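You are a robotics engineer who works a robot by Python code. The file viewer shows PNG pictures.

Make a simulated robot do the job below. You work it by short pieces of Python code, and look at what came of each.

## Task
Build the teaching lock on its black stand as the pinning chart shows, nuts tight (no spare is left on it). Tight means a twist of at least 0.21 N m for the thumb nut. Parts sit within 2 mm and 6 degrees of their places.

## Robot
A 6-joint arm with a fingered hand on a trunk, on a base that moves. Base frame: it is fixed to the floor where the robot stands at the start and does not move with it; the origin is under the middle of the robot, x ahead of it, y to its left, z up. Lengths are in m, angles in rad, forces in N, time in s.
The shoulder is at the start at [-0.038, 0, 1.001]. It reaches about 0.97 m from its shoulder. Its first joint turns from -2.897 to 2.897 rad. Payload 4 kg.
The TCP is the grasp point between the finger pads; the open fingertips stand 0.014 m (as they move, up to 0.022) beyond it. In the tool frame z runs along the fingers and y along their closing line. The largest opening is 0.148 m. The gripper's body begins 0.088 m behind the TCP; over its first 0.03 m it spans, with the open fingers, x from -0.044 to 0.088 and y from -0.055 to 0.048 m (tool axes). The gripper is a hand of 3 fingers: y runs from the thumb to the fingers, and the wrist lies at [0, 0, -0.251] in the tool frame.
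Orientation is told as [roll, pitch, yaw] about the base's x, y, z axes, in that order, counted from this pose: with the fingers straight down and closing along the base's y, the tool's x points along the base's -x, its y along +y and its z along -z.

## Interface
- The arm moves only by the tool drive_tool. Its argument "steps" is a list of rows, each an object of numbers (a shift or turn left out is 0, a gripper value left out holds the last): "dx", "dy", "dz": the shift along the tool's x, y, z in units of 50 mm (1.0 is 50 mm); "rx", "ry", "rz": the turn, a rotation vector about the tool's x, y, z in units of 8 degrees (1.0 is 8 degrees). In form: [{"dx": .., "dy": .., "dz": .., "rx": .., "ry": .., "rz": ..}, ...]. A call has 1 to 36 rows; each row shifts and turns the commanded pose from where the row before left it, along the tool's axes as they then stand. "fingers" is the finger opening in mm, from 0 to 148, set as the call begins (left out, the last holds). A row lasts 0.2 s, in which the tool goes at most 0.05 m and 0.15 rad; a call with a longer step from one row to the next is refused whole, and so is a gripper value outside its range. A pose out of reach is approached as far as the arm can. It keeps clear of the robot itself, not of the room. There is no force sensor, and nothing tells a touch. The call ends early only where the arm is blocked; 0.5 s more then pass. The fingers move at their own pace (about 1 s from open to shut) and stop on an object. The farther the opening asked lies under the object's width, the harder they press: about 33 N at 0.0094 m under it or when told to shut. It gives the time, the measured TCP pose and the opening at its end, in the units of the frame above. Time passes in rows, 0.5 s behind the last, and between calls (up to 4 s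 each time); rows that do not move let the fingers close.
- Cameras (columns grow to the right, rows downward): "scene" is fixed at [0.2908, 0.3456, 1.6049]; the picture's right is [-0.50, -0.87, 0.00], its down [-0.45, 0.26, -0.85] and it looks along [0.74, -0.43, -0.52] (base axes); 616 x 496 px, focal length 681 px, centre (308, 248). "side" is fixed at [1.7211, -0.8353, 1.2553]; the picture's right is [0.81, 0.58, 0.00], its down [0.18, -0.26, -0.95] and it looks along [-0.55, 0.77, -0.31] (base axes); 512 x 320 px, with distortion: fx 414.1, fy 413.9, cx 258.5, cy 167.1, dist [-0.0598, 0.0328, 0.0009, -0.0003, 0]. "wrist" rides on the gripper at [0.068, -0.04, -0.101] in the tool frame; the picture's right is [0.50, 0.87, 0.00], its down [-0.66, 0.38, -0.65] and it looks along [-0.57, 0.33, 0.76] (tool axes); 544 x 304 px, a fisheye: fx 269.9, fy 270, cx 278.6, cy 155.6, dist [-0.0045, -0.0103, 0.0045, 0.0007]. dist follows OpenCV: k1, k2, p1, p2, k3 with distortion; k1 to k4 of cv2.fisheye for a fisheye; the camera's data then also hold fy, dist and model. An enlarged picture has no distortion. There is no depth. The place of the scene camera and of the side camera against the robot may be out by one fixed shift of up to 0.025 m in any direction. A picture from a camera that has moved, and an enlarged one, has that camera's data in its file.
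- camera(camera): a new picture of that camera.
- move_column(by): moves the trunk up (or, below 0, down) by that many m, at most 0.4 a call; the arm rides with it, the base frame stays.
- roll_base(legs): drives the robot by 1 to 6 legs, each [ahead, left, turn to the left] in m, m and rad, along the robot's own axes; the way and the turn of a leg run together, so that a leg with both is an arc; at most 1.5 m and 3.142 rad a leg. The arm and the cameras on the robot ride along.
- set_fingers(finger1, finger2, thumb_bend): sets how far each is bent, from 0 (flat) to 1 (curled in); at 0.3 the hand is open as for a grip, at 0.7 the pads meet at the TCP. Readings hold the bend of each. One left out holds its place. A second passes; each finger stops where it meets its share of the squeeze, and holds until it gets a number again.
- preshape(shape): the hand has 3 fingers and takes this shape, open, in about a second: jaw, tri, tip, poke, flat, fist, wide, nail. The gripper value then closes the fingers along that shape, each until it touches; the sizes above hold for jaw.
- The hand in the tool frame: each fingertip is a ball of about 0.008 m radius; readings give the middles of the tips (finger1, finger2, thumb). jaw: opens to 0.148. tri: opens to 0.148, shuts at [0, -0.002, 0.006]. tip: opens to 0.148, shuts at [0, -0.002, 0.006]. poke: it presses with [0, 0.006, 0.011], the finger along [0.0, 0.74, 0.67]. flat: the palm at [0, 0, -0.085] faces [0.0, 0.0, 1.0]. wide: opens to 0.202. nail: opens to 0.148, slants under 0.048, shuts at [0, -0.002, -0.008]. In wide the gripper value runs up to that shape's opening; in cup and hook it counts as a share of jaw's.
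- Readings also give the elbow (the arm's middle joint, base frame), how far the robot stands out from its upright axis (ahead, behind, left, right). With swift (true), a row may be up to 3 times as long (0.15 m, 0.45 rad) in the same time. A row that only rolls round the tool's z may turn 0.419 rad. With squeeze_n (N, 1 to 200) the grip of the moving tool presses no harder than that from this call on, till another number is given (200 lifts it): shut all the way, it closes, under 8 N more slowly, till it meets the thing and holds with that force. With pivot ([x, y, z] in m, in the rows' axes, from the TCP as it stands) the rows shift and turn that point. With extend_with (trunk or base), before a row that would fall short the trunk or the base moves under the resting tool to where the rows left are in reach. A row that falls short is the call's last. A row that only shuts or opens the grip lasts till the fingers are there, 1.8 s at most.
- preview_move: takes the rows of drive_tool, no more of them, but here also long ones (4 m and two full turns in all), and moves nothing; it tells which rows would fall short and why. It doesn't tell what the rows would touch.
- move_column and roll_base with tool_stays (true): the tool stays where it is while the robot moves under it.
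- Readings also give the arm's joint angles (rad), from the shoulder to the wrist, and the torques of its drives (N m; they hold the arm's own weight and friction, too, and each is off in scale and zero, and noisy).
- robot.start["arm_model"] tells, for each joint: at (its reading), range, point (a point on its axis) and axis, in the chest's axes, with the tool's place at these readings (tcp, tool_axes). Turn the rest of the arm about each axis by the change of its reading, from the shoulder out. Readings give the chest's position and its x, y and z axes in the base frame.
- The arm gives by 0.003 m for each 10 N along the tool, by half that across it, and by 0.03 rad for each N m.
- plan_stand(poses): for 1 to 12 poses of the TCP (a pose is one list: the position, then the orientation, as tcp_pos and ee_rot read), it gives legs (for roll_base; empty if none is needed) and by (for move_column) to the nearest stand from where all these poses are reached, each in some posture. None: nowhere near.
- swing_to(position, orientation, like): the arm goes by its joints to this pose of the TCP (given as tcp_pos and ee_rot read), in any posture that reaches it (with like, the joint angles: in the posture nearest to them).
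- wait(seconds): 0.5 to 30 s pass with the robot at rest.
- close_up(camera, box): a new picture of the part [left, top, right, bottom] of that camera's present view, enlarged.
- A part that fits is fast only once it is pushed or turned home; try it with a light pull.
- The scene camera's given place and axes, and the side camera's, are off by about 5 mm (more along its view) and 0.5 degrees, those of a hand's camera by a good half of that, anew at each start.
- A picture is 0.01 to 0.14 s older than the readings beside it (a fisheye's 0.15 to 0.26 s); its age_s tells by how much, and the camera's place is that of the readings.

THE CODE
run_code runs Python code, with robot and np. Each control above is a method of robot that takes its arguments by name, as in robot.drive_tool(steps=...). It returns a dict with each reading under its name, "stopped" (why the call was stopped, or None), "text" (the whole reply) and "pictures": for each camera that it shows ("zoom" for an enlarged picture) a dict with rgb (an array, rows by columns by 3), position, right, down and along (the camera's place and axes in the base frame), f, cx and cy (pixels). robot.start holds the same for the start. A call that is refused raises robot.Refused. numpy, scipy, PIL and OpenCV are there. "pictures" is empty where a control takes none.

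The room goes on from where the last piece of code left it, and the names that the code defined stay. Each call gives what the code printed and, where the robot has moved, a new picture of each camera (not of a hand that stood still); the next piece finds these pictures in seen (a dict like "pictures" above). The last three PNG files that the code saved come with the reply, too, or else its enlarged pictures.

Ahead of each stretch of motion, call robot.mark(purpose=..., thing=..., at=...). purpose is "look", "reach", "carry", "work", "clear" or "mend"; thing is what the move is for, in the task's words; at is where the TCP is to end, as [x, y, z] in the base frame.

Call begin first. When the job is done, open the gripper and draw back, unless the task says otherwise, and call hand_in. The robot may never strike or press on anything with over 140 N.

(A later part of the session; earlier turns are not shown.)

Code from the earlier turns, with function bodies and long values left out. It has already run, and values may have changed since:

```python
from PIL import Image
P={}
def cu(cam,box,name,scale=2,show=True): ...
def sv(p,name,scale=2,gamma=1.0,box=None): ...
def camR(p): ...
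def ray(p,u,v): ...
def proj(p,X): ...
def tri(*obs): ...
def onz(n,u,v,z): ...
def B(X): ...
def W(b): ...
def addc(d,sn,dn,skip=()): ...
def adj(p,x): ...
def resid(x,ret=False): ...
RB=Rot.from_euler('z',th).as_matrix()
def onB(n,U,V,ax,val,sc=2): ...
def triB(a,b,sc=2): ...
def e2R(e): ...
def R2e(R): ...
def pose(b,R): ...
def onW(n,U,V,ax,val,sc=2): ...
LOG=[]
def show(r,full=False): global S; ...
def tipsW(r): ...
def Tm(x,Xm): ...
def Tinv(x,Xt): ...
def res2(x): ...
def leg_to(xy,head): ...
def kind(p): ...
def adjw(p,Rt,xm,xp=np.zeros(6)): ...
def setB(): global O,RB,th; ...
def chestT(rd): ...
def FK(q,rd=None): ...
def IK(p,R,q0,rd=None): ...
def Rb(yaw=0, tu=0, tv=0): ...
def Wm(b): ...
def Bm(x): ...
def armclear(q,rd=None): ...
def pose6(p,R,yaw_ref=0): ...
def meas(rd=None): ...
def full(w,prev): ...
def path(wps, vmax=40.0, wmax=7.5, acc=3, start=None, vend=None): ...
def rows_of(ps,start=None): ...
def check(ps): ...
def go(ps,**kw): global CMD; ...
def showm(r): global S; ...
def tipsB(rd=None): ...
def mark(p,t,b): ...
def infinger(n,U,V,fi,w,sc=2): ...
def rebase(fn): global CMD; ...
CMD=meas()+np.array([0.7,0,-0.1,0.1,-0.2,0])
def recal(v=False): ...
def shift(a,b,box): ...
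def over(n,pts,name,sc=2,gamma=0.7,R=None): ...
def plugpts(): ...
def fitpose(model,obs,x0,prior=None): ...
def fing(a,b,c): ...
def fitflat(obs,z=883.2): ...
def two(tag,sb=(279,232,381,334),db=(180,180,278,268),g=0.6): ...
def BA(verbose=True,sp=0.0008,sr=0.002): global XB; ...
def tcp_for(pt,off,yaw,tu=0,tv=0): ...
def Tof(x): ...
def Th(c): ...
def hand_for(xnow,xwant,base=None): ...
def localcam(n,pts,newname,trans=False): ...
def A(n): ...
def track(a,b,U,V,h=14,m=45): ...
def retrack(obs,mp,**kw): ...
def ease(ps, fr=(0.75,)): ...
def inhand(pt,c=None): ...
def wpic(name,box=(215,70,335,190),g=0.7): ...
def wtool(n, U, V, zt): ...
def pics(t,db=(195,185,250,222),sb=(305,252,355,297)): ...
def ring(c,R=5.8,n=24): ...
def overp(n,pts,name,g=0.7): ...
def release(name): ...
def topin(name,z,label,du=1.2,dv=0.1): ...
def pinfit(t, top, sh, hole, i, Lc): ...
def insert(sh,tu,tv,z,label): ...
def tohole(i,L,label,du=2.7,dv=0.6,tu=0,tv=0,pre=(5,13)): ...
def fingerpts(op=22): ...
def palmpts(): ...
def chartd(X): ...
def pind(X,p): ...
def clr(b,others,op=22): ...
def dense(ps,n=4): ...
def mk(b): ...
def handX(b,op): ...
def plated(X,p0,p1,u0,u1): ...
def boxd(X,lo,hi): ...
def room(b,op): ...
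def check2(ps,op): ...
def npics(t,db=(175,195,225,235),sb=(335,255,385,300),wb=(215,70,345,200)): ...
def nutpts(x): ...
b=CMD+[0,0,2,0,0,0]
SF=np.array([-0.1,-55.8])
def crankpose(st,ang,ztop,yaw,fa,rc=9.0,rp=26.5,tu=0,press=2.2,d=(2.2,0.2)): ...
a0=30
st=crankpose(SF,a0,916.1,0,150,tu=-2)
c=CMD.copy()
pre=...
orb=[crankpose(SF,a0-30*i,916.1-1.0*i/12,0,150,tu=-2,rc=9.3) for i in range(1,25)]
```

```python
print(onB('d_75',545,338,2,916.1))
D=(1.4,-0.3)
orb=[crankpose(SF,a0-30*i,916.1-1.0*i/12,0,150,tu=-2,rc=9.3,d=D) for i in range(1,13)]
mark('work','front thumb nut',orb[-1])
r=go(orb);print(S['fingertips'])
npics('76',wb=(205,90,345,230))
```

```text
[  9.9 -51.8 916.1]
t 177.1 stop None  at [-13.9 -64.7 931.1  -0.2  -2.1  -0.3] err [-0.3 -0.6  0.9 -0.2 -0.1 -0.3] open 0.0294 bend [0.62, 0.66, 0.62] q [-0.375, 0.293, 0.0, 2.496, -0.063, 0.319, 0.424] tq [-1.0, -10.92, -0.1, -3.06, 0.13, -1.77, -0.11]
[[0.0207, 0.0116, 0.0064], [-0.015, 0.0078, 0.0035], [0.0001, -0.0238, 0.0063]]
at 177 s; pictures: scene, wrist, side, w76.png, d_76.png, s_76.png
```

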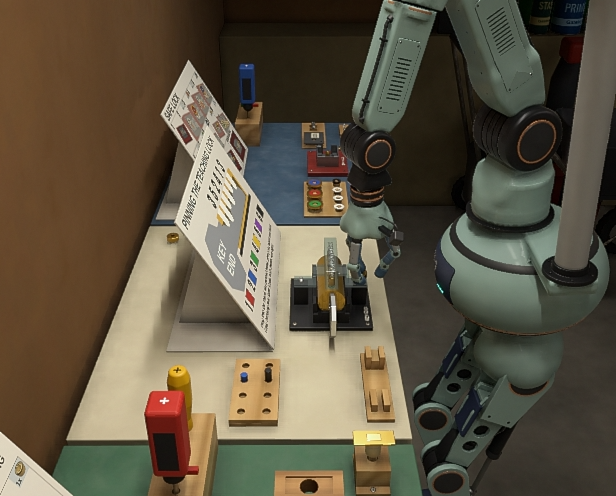

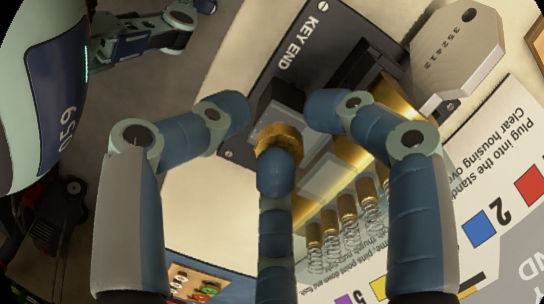

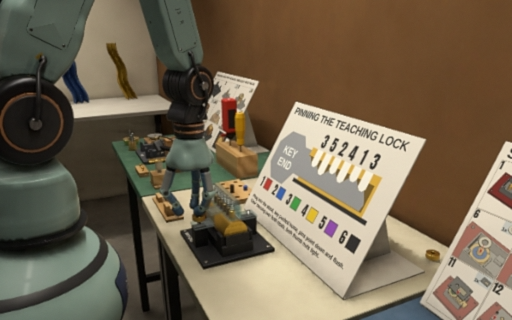

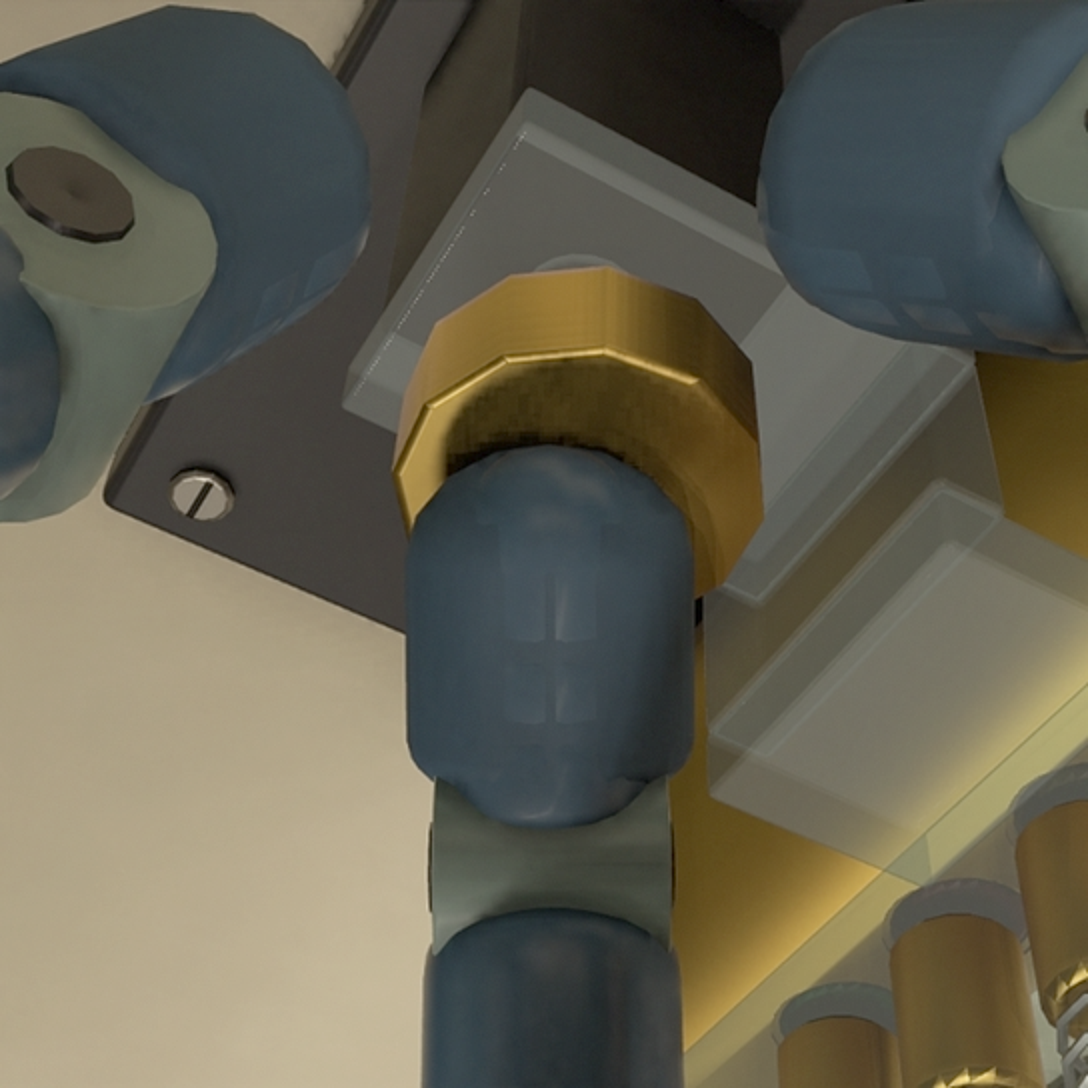

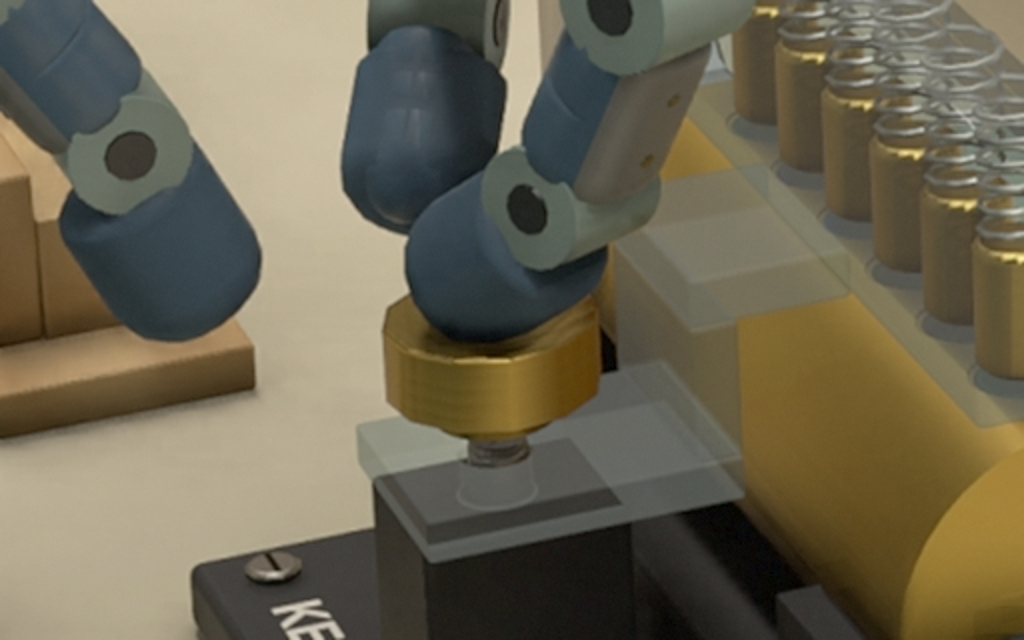

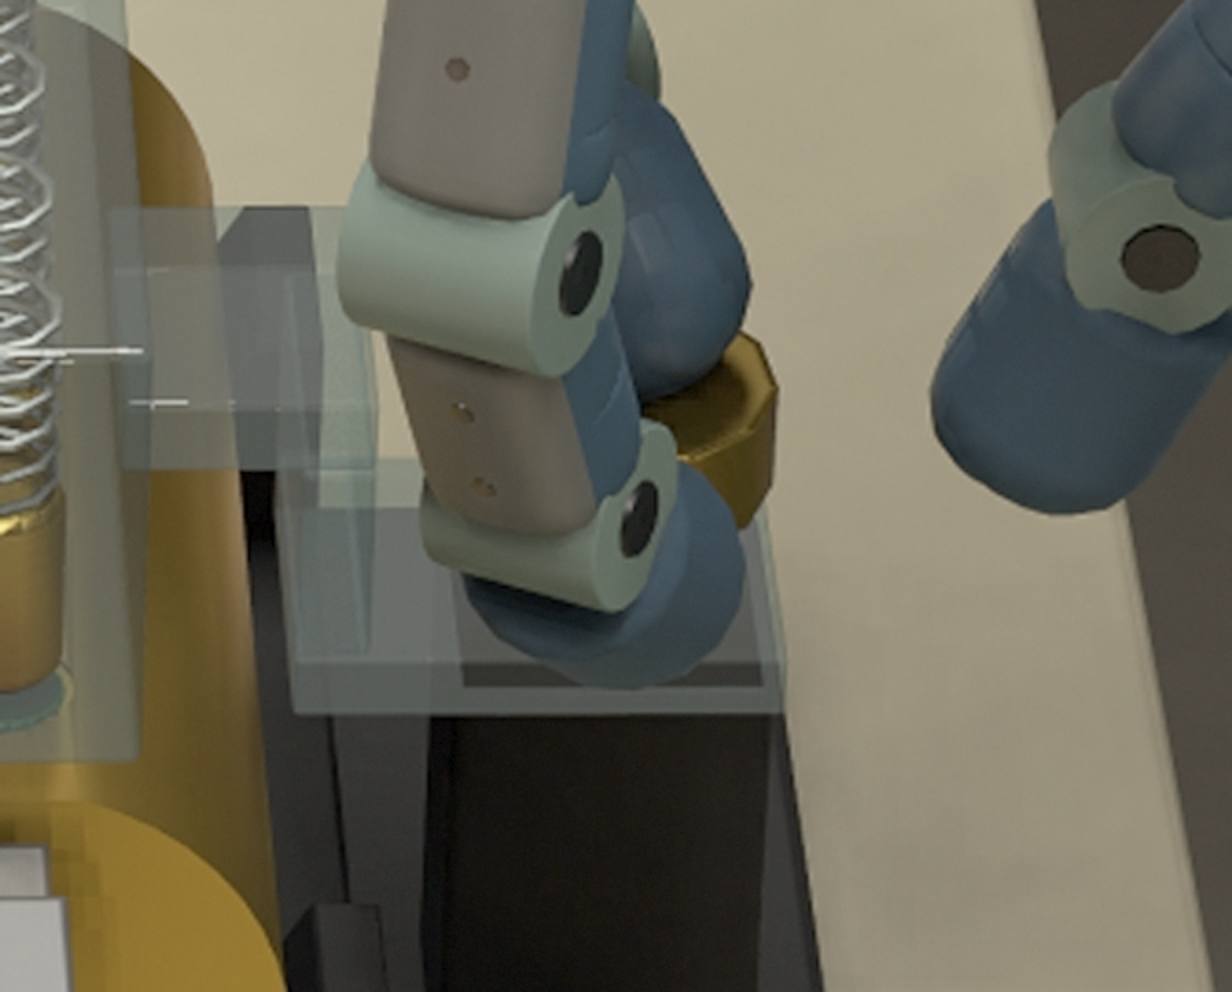

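```python
def padpose(st,ang,Ro,z,yaw,fa,rp,tu=0,d=(1.8,0.1)):
    off=[rp*np.cos(np.radians(fa)),rp*np.sin(np.radians(fa)),8.5]
    b=tcp_for([st[0]+Ro*np.cos(np.radians(ang)),st[1]+Ro*np.sin(np.radians(ang)),z],off,yaw,tu,0);b[:2]+=d;return b
def cycle(st,z0,z1,yaw,fA,fB,base,tu,rp=28.5,Ro=19.7,d=(1.8,0.1)):
    # base: direction (deg) of the first driving side
    sp=[(fA,26,Ro),(fA,3,Ro),(fA,-21,Ro),(fA,-45,Ro),(fA,-67,23.8),None,(fB,-113,23.8),(fB,-135,Ro),(fB,-159,Ro),(fB,-183,Ro),(fB,-206,Ro),None,(fA,26,Ro)]
    o=[None if s is None else padpose(st,base+s[1],s[2],z0+(z1-z0)*i/12,yaw,s[0],rp,tu,d) for i,s in enumerate(sp)]
    for i in (5,11): o[i]=(o[i-1]+o[i+1])/2
    return o[:12]
cy=cycle(SF,910.5,909.5,0,150,30,0,-5)
c=CMD.copy();top=cy[-1].copy()
pre=[c+[-2.5,-1.5,1.5,0,0,0],c+[-2,-1.5,6,0,-0.5,0],np.r_[top[:2],938,0,-4.5,0],np.r_[top[:2],931,0,-5,0],np.r_[top[:2],923,0,-5,0],top+[0,0,1,0,0,0]]
check2(pre+cy,36)
for x in cy:
    pc=(Th(x)@np.array([[28.5*np.cos(a),28.5*np.sin(a),8.5,1] for a in np.radians([30,150,270])]).T).T[:,:3];print(np.round(np.hypot(*(pc[:,:2]-SF-[1.8,.1]).T),1),np.round(pc[:,2],1))
```

```text
[-16.1 -65.6 931.7   0.   -2.    0. ] [-0.38  0.29  2.5  -0.05  0.32  0.41]  320 {'chart': 161.8, 'brace': 255.1, 'wall': 439.6, 'body': 16.7, 'strap': 9.1}
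[-15.6 -65.6 936.2   0.   -2.5   0. ] [-0.37  0.28  2.5  -0.04  0.34  0.39]  319 {'chart': 164.0, 'brace': 254.6, 'wall': 438.6, 'body': 18.2, 'strap': 10.3}
[  1.7 -60.5 938.    0.   -4.5   0. ] [-0.31  0.28  2.47 -0.    0.39  0.29]  306 {'chart': 160.5, 'brace': 246.5, 'wall': 429.7, 'body': 13.0, 'strap': 7.9}
[  1.7 -60.5 931.    0.   -5.    0. ] [-0.3   0.31  2.47  0.01  0.38  0.28]  302 {'chart': 157.1, 'brace': 245.1, 'wall': 428.7, 'body': 9.6, 'strap': 6.5}
[  1.7 -60.5 923.    0.   -5.    0. ] [-0.3   0.33  2.47  0.01  0.35  0.28]  300 {'chart': 153.4, 'brace': 244.5, 'wall': 428.7, 'body': 6.4, 'strap': 6.0}
[  1.7 -60.5 920.3   0.   -5.    0. ] [-0.3   0.34  2.47  0.01  0.35  0.28]  299 {'chart': 152.2, 'brace': 244.2, 'wall': 428.7, 'body': 6.0, 'strap': 6.0}
[ -5.3 -60.5 920.2   0.   -5.    0. ] [-0.32  0.34  2.46  0.01  0.35  0.3 ]  299 {'chart': 152.1, 'brace': 244.2, 'wall': 428.7, 'body': 6.0, 'strap': 3.6}
[ -3.3 -68.1 920.1   0.   -5.    0. ] [-0.32  0.33  2.49  0.01  0.33  0.3 ]  307 {'chart': 159.0, 'brace': 251.8, 'wall': 436.3, 'body': 13.6, 'strap': 10.9}
[ -4.6 -76.2 920.    0.   -5.    0. ] [-0.34  0.33  2.51  0.01  0.32  0.31]  315 {'chart': 166.3, 'brace': 259.8, 'wall': 444.4, 'body': 21.6, 'strap': 17.6}
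[ -9.1 -83.1 920.    0.   -5.    0. ] [-0.36  0.32  2.52  0.01  0.31  0.33]  321 {'chart': 172.6, 'brace': 266.6, 'wall': 451.3, 'body': 28.5, 'strap': 22.7}
[-13.7 -91.1 919.9   0.   -5.    0. ] [-0.38  0.31  2.54  0.01  0.3   0.36]  329 {'chart': 180.0, 'brace': 274.6, 'wall': 459.2, 'body': 36.5, 'strap': 29.2}
[  1.7 -91.1 919.8   0.   -5.    0. ] [-0.33  0.31  2.56  0.01  0.29  0.31]  329 {'chart': 179.9, 'brace': 274.6, 'wall': 459.2, 'body': 36.5, 'strap': 32.3}
[ 17.1 -91.1 919.7   0.   -5.    0. ] [-0.28  0.3   2.57  0.01  0.28  0.26]  329 {'chart': 179.9, 'brace': 274.6, 'wall': 459.2, 'body': 36.5, 'strap': 28.7}
[ 12.5 -83.1 919.6   0.   -5.    0. ] [-0.29  0.31  2.54  0.01  0.3   0.27]  321 {'chart': 172.5, 'brace': 266.6, 'wall': 451.3, 'body': 28.5, 'strap': 22.0}
[  8.  -76.2 919.5   0.   -5.    0. ] [-0.3   0.32  2.52  0.01  0.31  0.27]  314 {'chart': 166.1, 'brace': 259.8, 'wall': 444.4, 'body': 21.6, 'strap': 16.4}
[  6.7 -68.1 919.5   0.   -5.    0. ] [-0.29  0.33  2.5   0.01  0.33  0.27]  307 {'chart': 158.7, 'brace': 251.7, 'wall': 436.3, 'body': 13.5, 'strap': 9.4}
[  8.7 -60.5 919.4   0.   -5.    0. ] [-0.28  0.34  2.47  0.01  0.34  0.26]  299 {'chart': 151.8, 'brace': 244.1, 'wall': 428.7, 'body': 5.9, 'strap': 1.8}
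[  1.7 -60.5 919.3   0.   -5.    0. ] [-0.3   0.34  2.47  0.01  0.34  0.28]  299 {'chart': 151.7, 'brace': 244.1, 'wall': 428.7, 'body': 5.9, 'strap': 6.0}
[32.8 19.7 34.7] [910.5 910.5 914.2]
[29.7 19.7 41.9] [910.4 910.4 914.1]
[31.8 19.7 50. ] [910.3 910.3 914.1]
[38.1 19.7 57.5] [910.2 910.2 914. ]
[45.7 23.8 66.3] [910.2 910.2 913.9]
[33.  33.  64.5] [910.1 910.1 913.8]
[23.8 45.7 66.3] [910.  910.  913.7]
[19.7 38.1 57.5] [909.9 909.9 913.6]
[19.7 31.8 50. ] [909.8 909.8 913.6]
[19.7 29.7 41.9] [909.8 909.8 913.5]
[19.7 32.8 34.7] [909.7 909.7 913.4]
[26.1 26.1 34. ] [909.6 909.6 913.3]
at 177 s; pictures: none, as the robot has not moved
```

```python
def cycle(st,z0,z1,yaw,fA,fB,base,tu,rp=27.2,Ro=19.7,d=(1.8,0.1)):
    sp=[(fA,26,Ro),(fA,3,Ro),(fA,-20,Ro),(fA,-43,Ro),(fA,-63,23.6),None,(fB,-117,23.6),(fB,-137,Ro),(fB,-160,Ro),(fB,-183,Ro),(fB,-206,Ro),None,(fA,26,Ro)]
    o=[None if s is None else padpose(st,base+s[1],s[2],z0+(z1-z0)*i/12,yaw,s[0],rp,tu,d) for i,s in enumerate(sp)]
    for i in (5,11): o[i]=(o[i-1]+o[i+1])/2
    return o[:12]
cy=cycle(SF,910.5,909.8,0,150,30,0,-5.5);top=cy[-1].copy()
pre=[c+[-2.5,-1.5,1.5,0,0,0],c+[-2,-1.5,6,0,-1,0],np.r_[top[0]-3,top[1]-1,938,0,-5,0],np.r_[top[:2],933,0,-5.5,0],np.r_[top[:2],925,0,-5.5,0],top+[0,0,1,0,0,0]]
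check2([cy[6],cy[10]],33)
mark('reach','rim of the front thumb nut',top)
r=go(pre,fingers=33.5);print(S['fingertips'])
npics('77')
```

```text
[ 14.5 -89.5 919.9   0.   -5.5   0. ] [-0.28  0.31  2.56  0.02  0.3   0.26]  325 {'chart': 179.3, 'brace': 272.0, 'wall': 456.7, 'body': 35.1, 'strap': 28.0}
[  7.5 -59.8 919.7   0.   -5.5   0. ] [-0.28  0.34  2.47  0.01  0.35  0.25]  296 {'chart': 152.1, 'brace': 242.4, 'wall': 427.0, 'body': 5.5, 'strap': 1.7}
t 178.7 stop None  at [ -0.3 -57.6 921.2  -0.3  -5.5   0. ] err [-2.   2.2  0.6 -0.3 -0.   0. ] open 0.0328 bend [0.61, 0.61, 0.61] q [-0.304, 0.346, 0.0, 2.456, 0.016, 0.361, 0.278] tq [-0.05, -11.4, -0.04, -1.47, -0.12, 0.08, 0.1]
[[0.0204, 0.0118, 0.0061], [-0.0212, 0.0132, 0.0059], [-0.0011, -0.025, 0.0054]]
at 179 s; pictures: scene, wrist, side, w77.png, d_77.png, s_77.png
```

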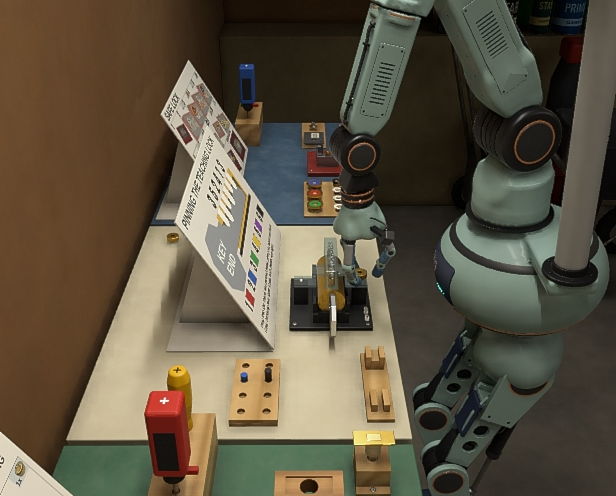

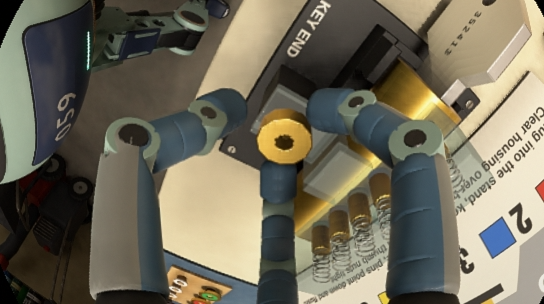

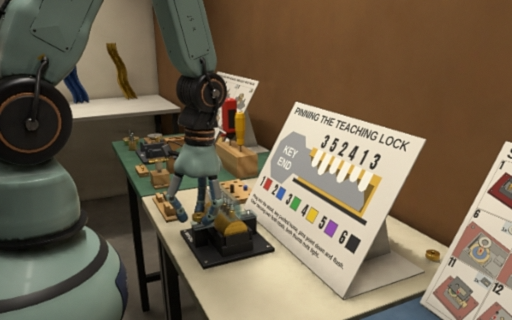

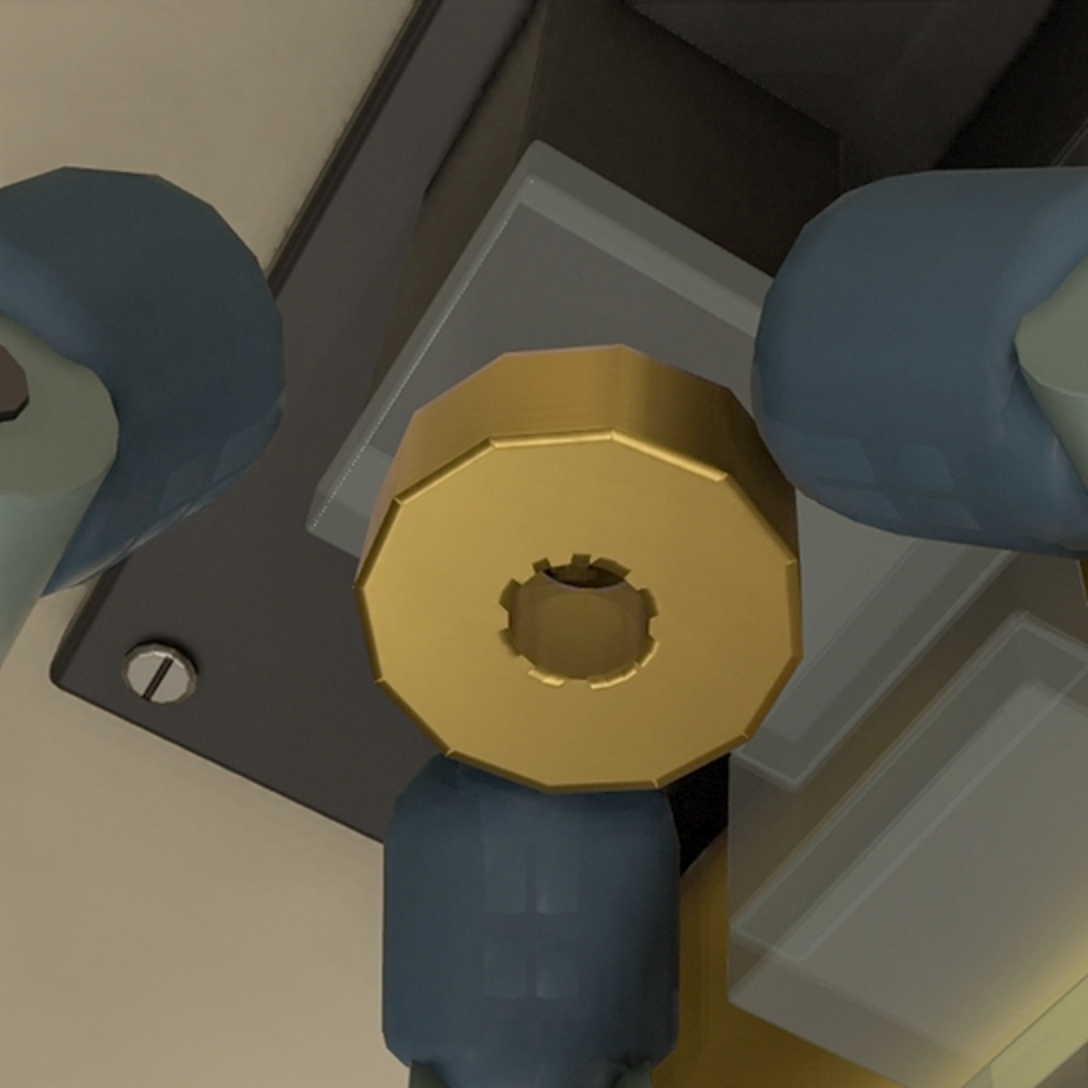

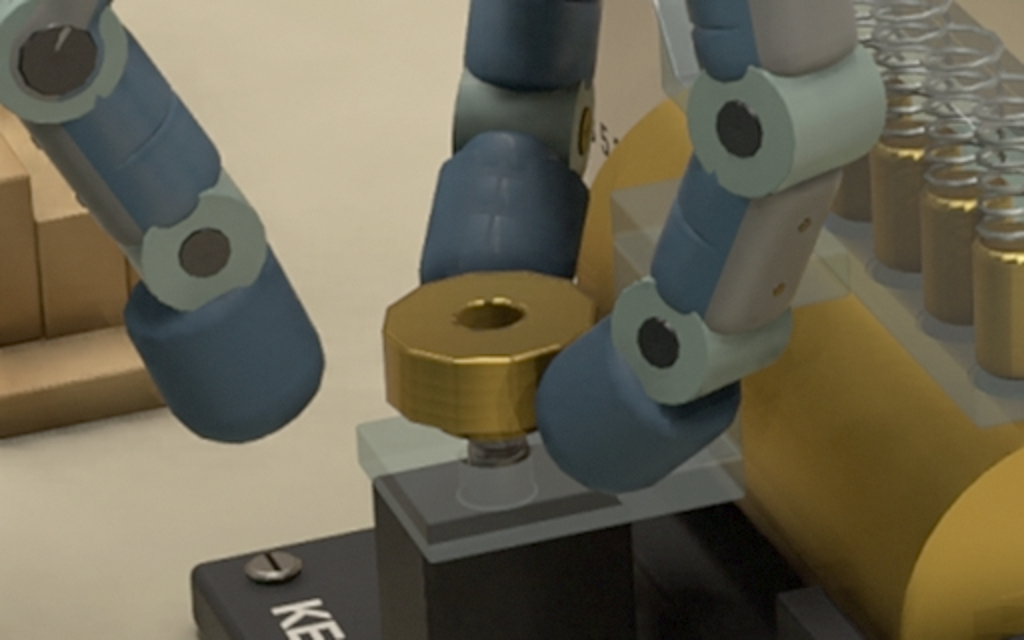

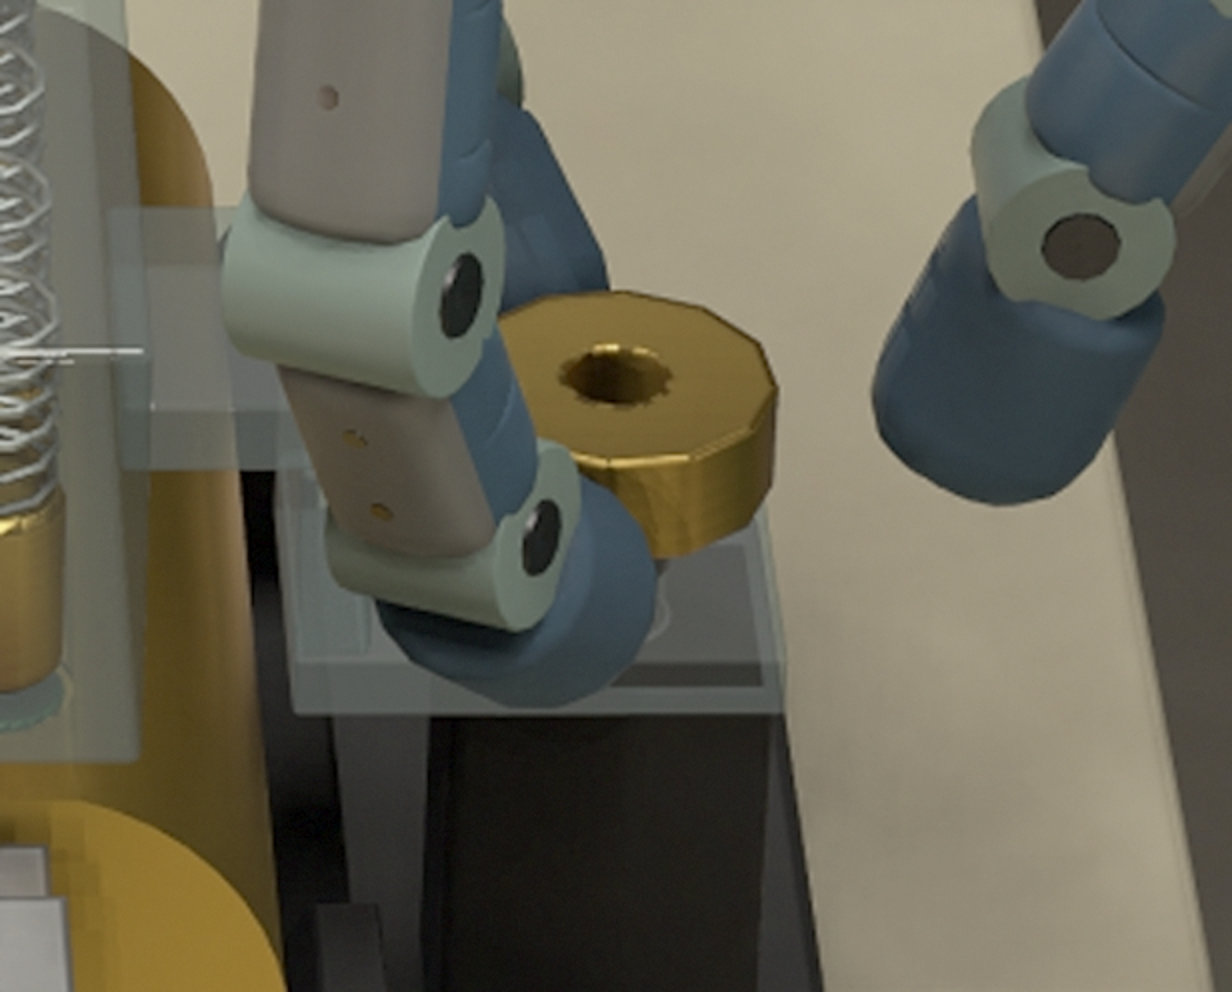

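```python
from scipy.ndimage import map_coordinates
def nutview(n,U,V,ztop,size=360,R=15.):
    c0=onB(n,U,V,2,ztop);g=np.linspace(-R,R,size);uu,vv=np.meshgrid(g,-g)
    X=np.stack([c0[0]+uu.ravel(),c0[1]+vv.ravel(),np.full(size*size,ztop)],1);px=proj(A(n),np.array([Wm(x) for x in X[:1]])) 
    W=Wm(X[0])+((X-X[0])/1000)@RB.T;px=proj(A(n),W)
    im=np.stack([map_coordinates(P[n]['rgb'][:,:,k].astype(float),[px[:,1]-.5,px[:,0]-.5],order=1) for k in range(3)],1).reshape(size,size,3)
    return (255*(im/im.max())**0.8).astype(np.uint8),c0
def strip(L,name='nv'):
    ims=[nutview(*a) for a in L];print([i[1] for i in ims]);Image.fromarray(np.hstack([i[0] for i in ims])).save(name+'.png')
strip([('w71',524,615,916.1),('w75',562,470,916.1),('w77',579,622,916.0)])
print(wtool('w77',579,622,5.0))
```

```text
[array([  0.5, -55.1, 916.1]), array([ -0.7, -57.3, 916.1]), array([ -0.8, -56.4, 916. ])]
[0.55 1.64 5.  ]
at 179 s; pictures: nv.png
```

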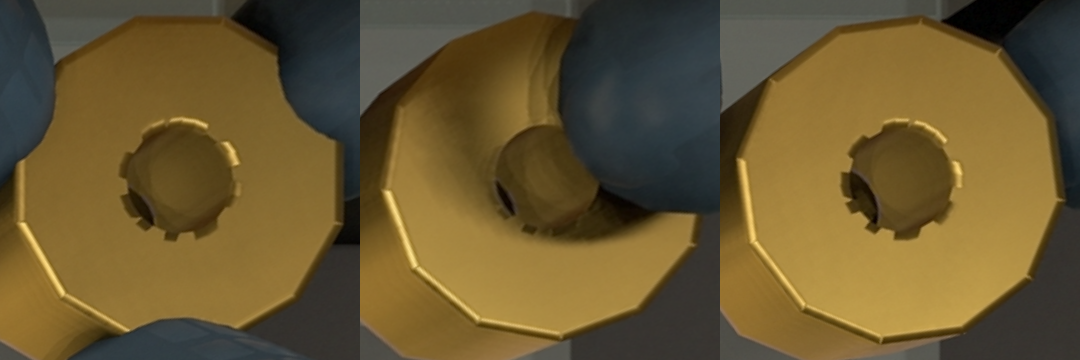

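```python
cy=cycle(SF,910.5,909.8,0,150,30,0,-5.5,Ro=19.3,d=(1.6,-0.3))
mark('work','front thumb nut',cy[-1])
r=go(cy);print(S['fingertips'])
npics('78')
```

```text
t 181.5 stop None  at [  0.2 -59.1 919.7  -0.3  -5.4   0. ] err [-1.3  1.2  0.1 -0.3  0.1  0. ] open 0.0336 bend [0.61, 0.61, 0.61] q [-0.305, 0.349, 0.0, 2.457, 0.014, 0.354, 0.281] tq [0.05, -11.55, -0.21, -1.34, 0.04, -0.02, -0.02]
[[0.0215, 0.0128, 0.0053], [-0.0213, 0.0124, 0.0056], [-0.0011, -0.025, 0.0054]]
at 181 s; pictures: scene, wrist, side, w78.png, d_78.png, s_78.png
```

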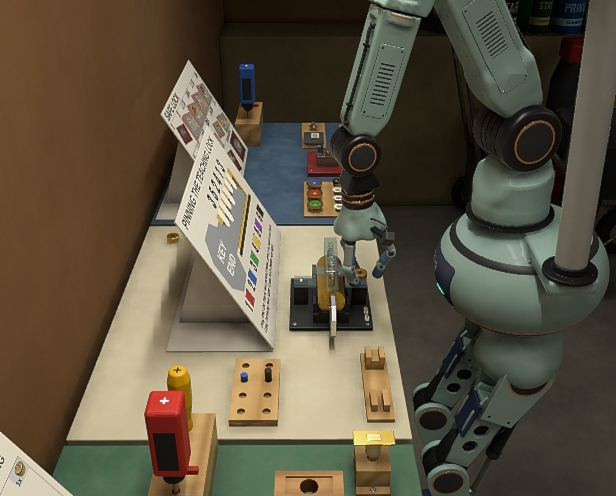

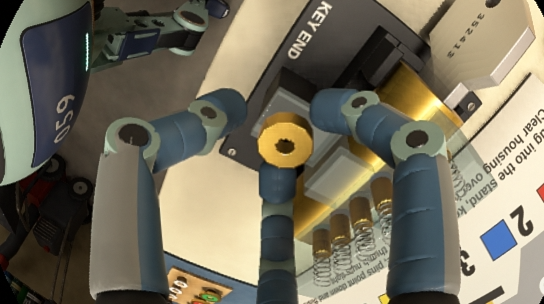

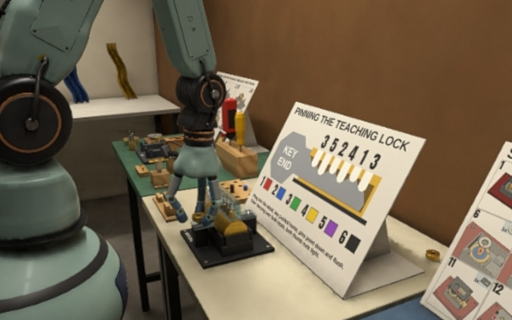

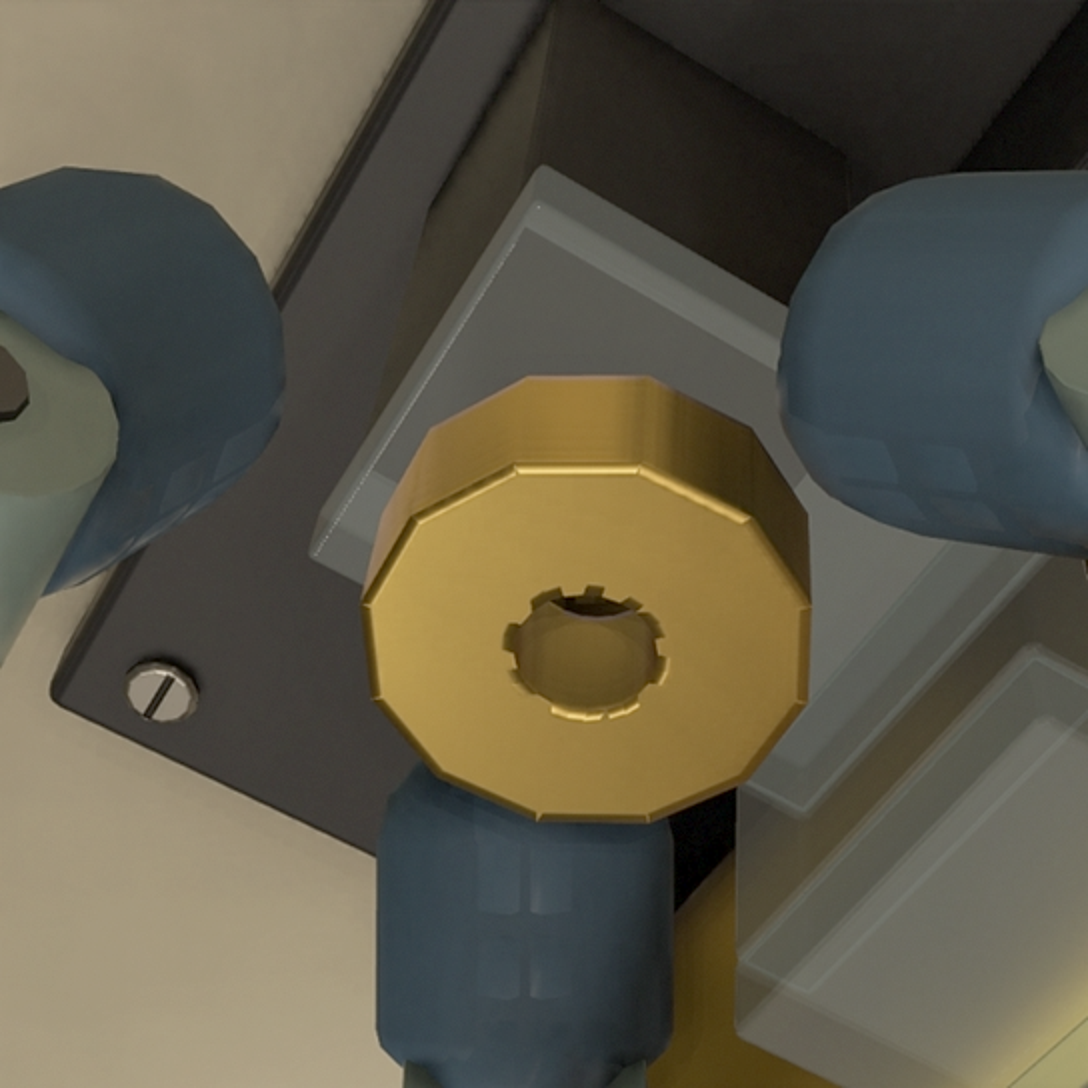

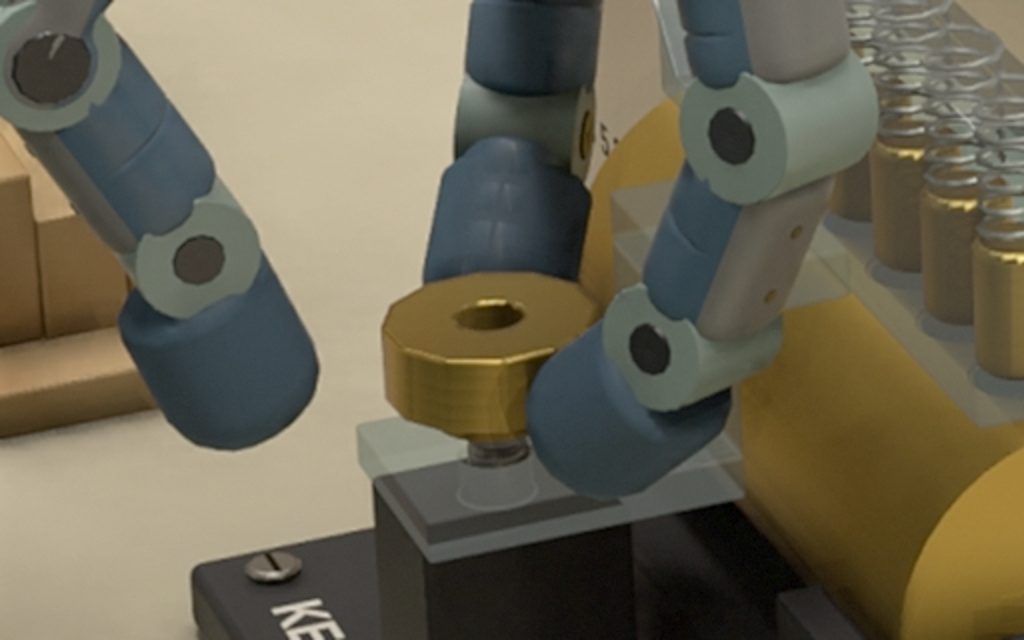

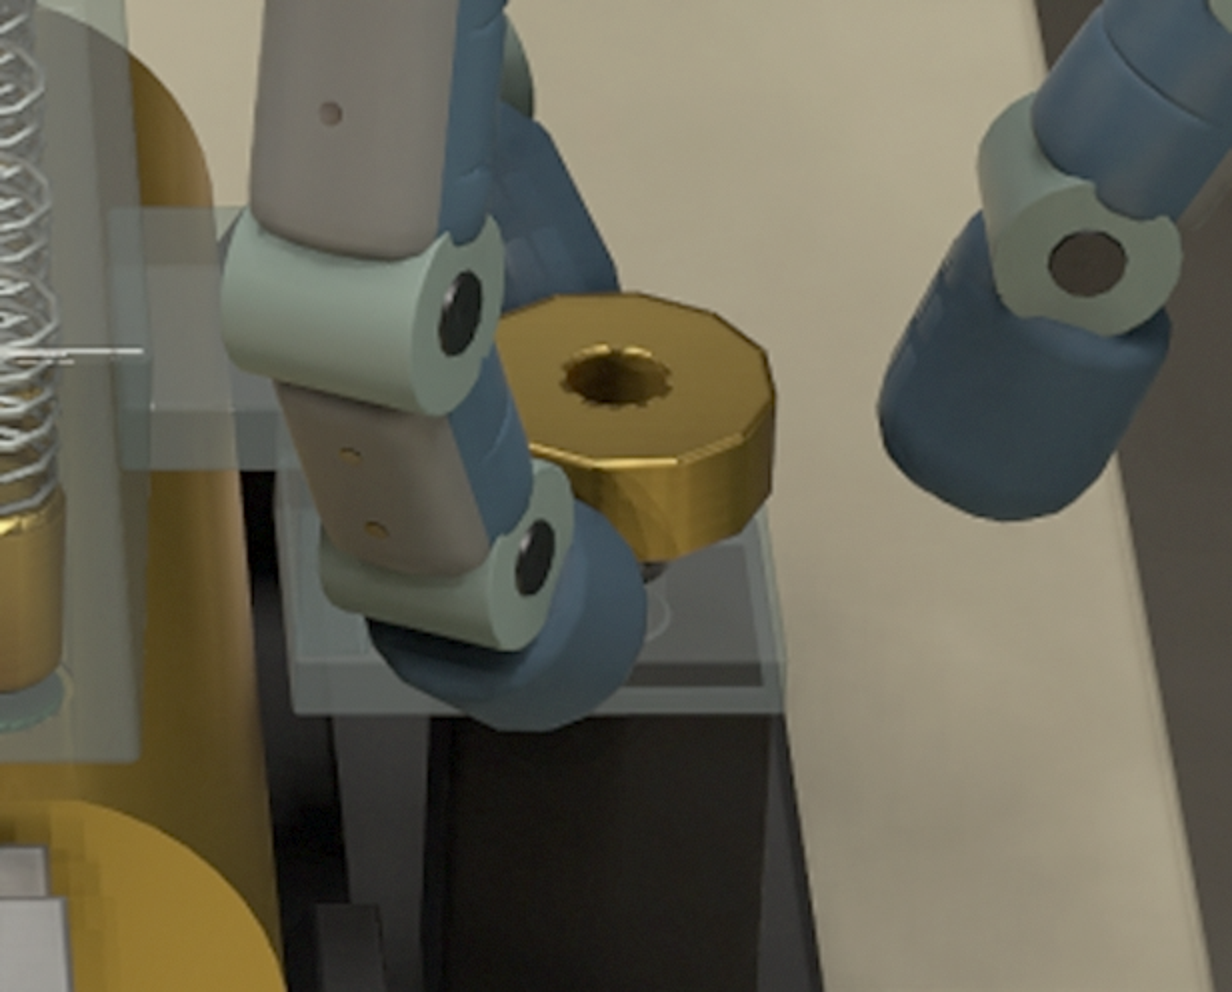

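```python
strip([('w71',524,615,916.1),('w77',579,622,916.0),('w78',586,654,915.9)])
print(triB(('d_77',490,314),('s_77',615,376)),triB(('d_78',490,315),('s_78',615,377)))
for l in LOG[-12:]: print(l['clock'],l['joint torques'])
```

```text
[array([  0.5, -55.1, 916.1]), array([ -0.8, -56.4, 916. ]), array([  1.4, -55.7, 915.9])]
(array([ -0.3, -55.8, 916.1]), np.float64(0.05)) (array([ -0.3, -55.8, 915.9]), np.float64(0.06))
161.4 [-0.3, -24.4, 0.03, -4.34, -0.05, -0.15, 0.03]
163.0 [-0.28, -24.35, 0.04, -4.74, -0.06, -0.04, 0.04]
164.1 [-0.16, -24.04, -0.27, -5.07, -0.03, 0.04, 0.05]
168.8 [-0.6, -10.39, 0.08, -1.99, 0.0, -0.06, 0.08]
170.1 [-0.03, -10.23, -0.19, -1.53, 0.04, -0.27, 0.0]
171.0 [-0.2, -9.53, -0.28, -1.5, -0.09, 0.0, 0.11]
171.8 [0.1, -12.32, -0.12, -1.89, -0.02, -0.06, 0.04]
172.3 [0.09, -13.54, 0.04, -2.73, 0.0, -0.04, -0.01]
174.2 [-0.21, -8.56, -0.08, -1.35, 0.09, 0.05, 0.01]
177.1 [-1.0, -10.92, -0.1, -3.06, 0.13, -1.77, -0.11]
178.7 [-0.05, -11.4, -0.04, -1.47, -0.12, 0.08, 0.1]
181.5 [0.05, -11.55, -0.21, -1.34, 0.04, -0.02, -0.02]
at 181 s; pictures: nv.png
```

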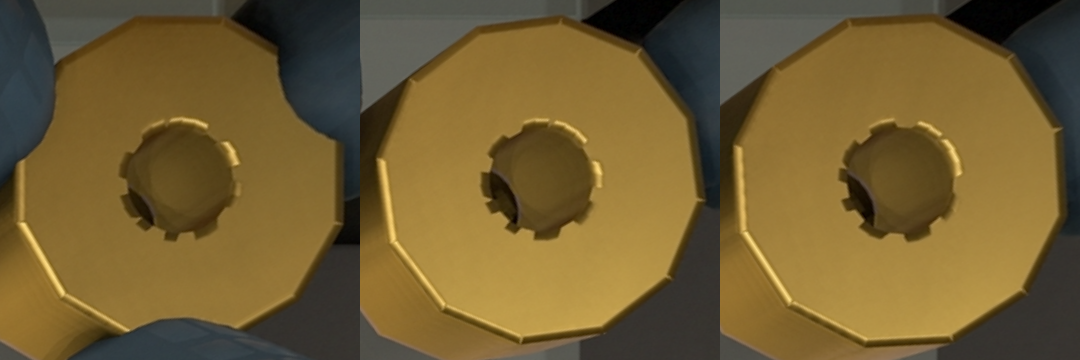

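```python
D=(1.6,-0.3)
def pp2(fa,th,R_,z=910.0,st=SF,tu=-5.5,yaw=0,base=0,rp=27.2): return padpose(st,base+th,R_,z,yaw,fa,rp,tu,D)
ps=[pp2(150,22,16.5),pp2(150,4,15),pp2(150,-16,15),pp2(150,-36,15),pp2(150,-56,15)]
mark('work','front thumb nut',ps[-1])
r=go(ps);print(S['fingertips'])
npics('79',wb=(215,90,365,240))
```

```text
t 183.0 stop None  at [-14.3 -82.6 919.7  -0.4  -5.5  -0. ] err [-0.6 -1.3 -0.1 -0.4 -0.  -0. ] open 0.0325 bend [0.61, 0.64, 0.61] q [-0.374, 0.33, 0.0, 2.508, 0.017, 0.325, 0.347] tq [-0.46, -11.13, -0.04, -2.72, 0.04, -0.94, -0.12]
[[0.0215, 0.0128, 0.0053], [-0.0183, 0.0072, 0.0052], [-0.0011, -0.025, 0.0054]]
at 183 s; pictures: scene, wrist, side, w79.png, d_79.png, s_79.png
```

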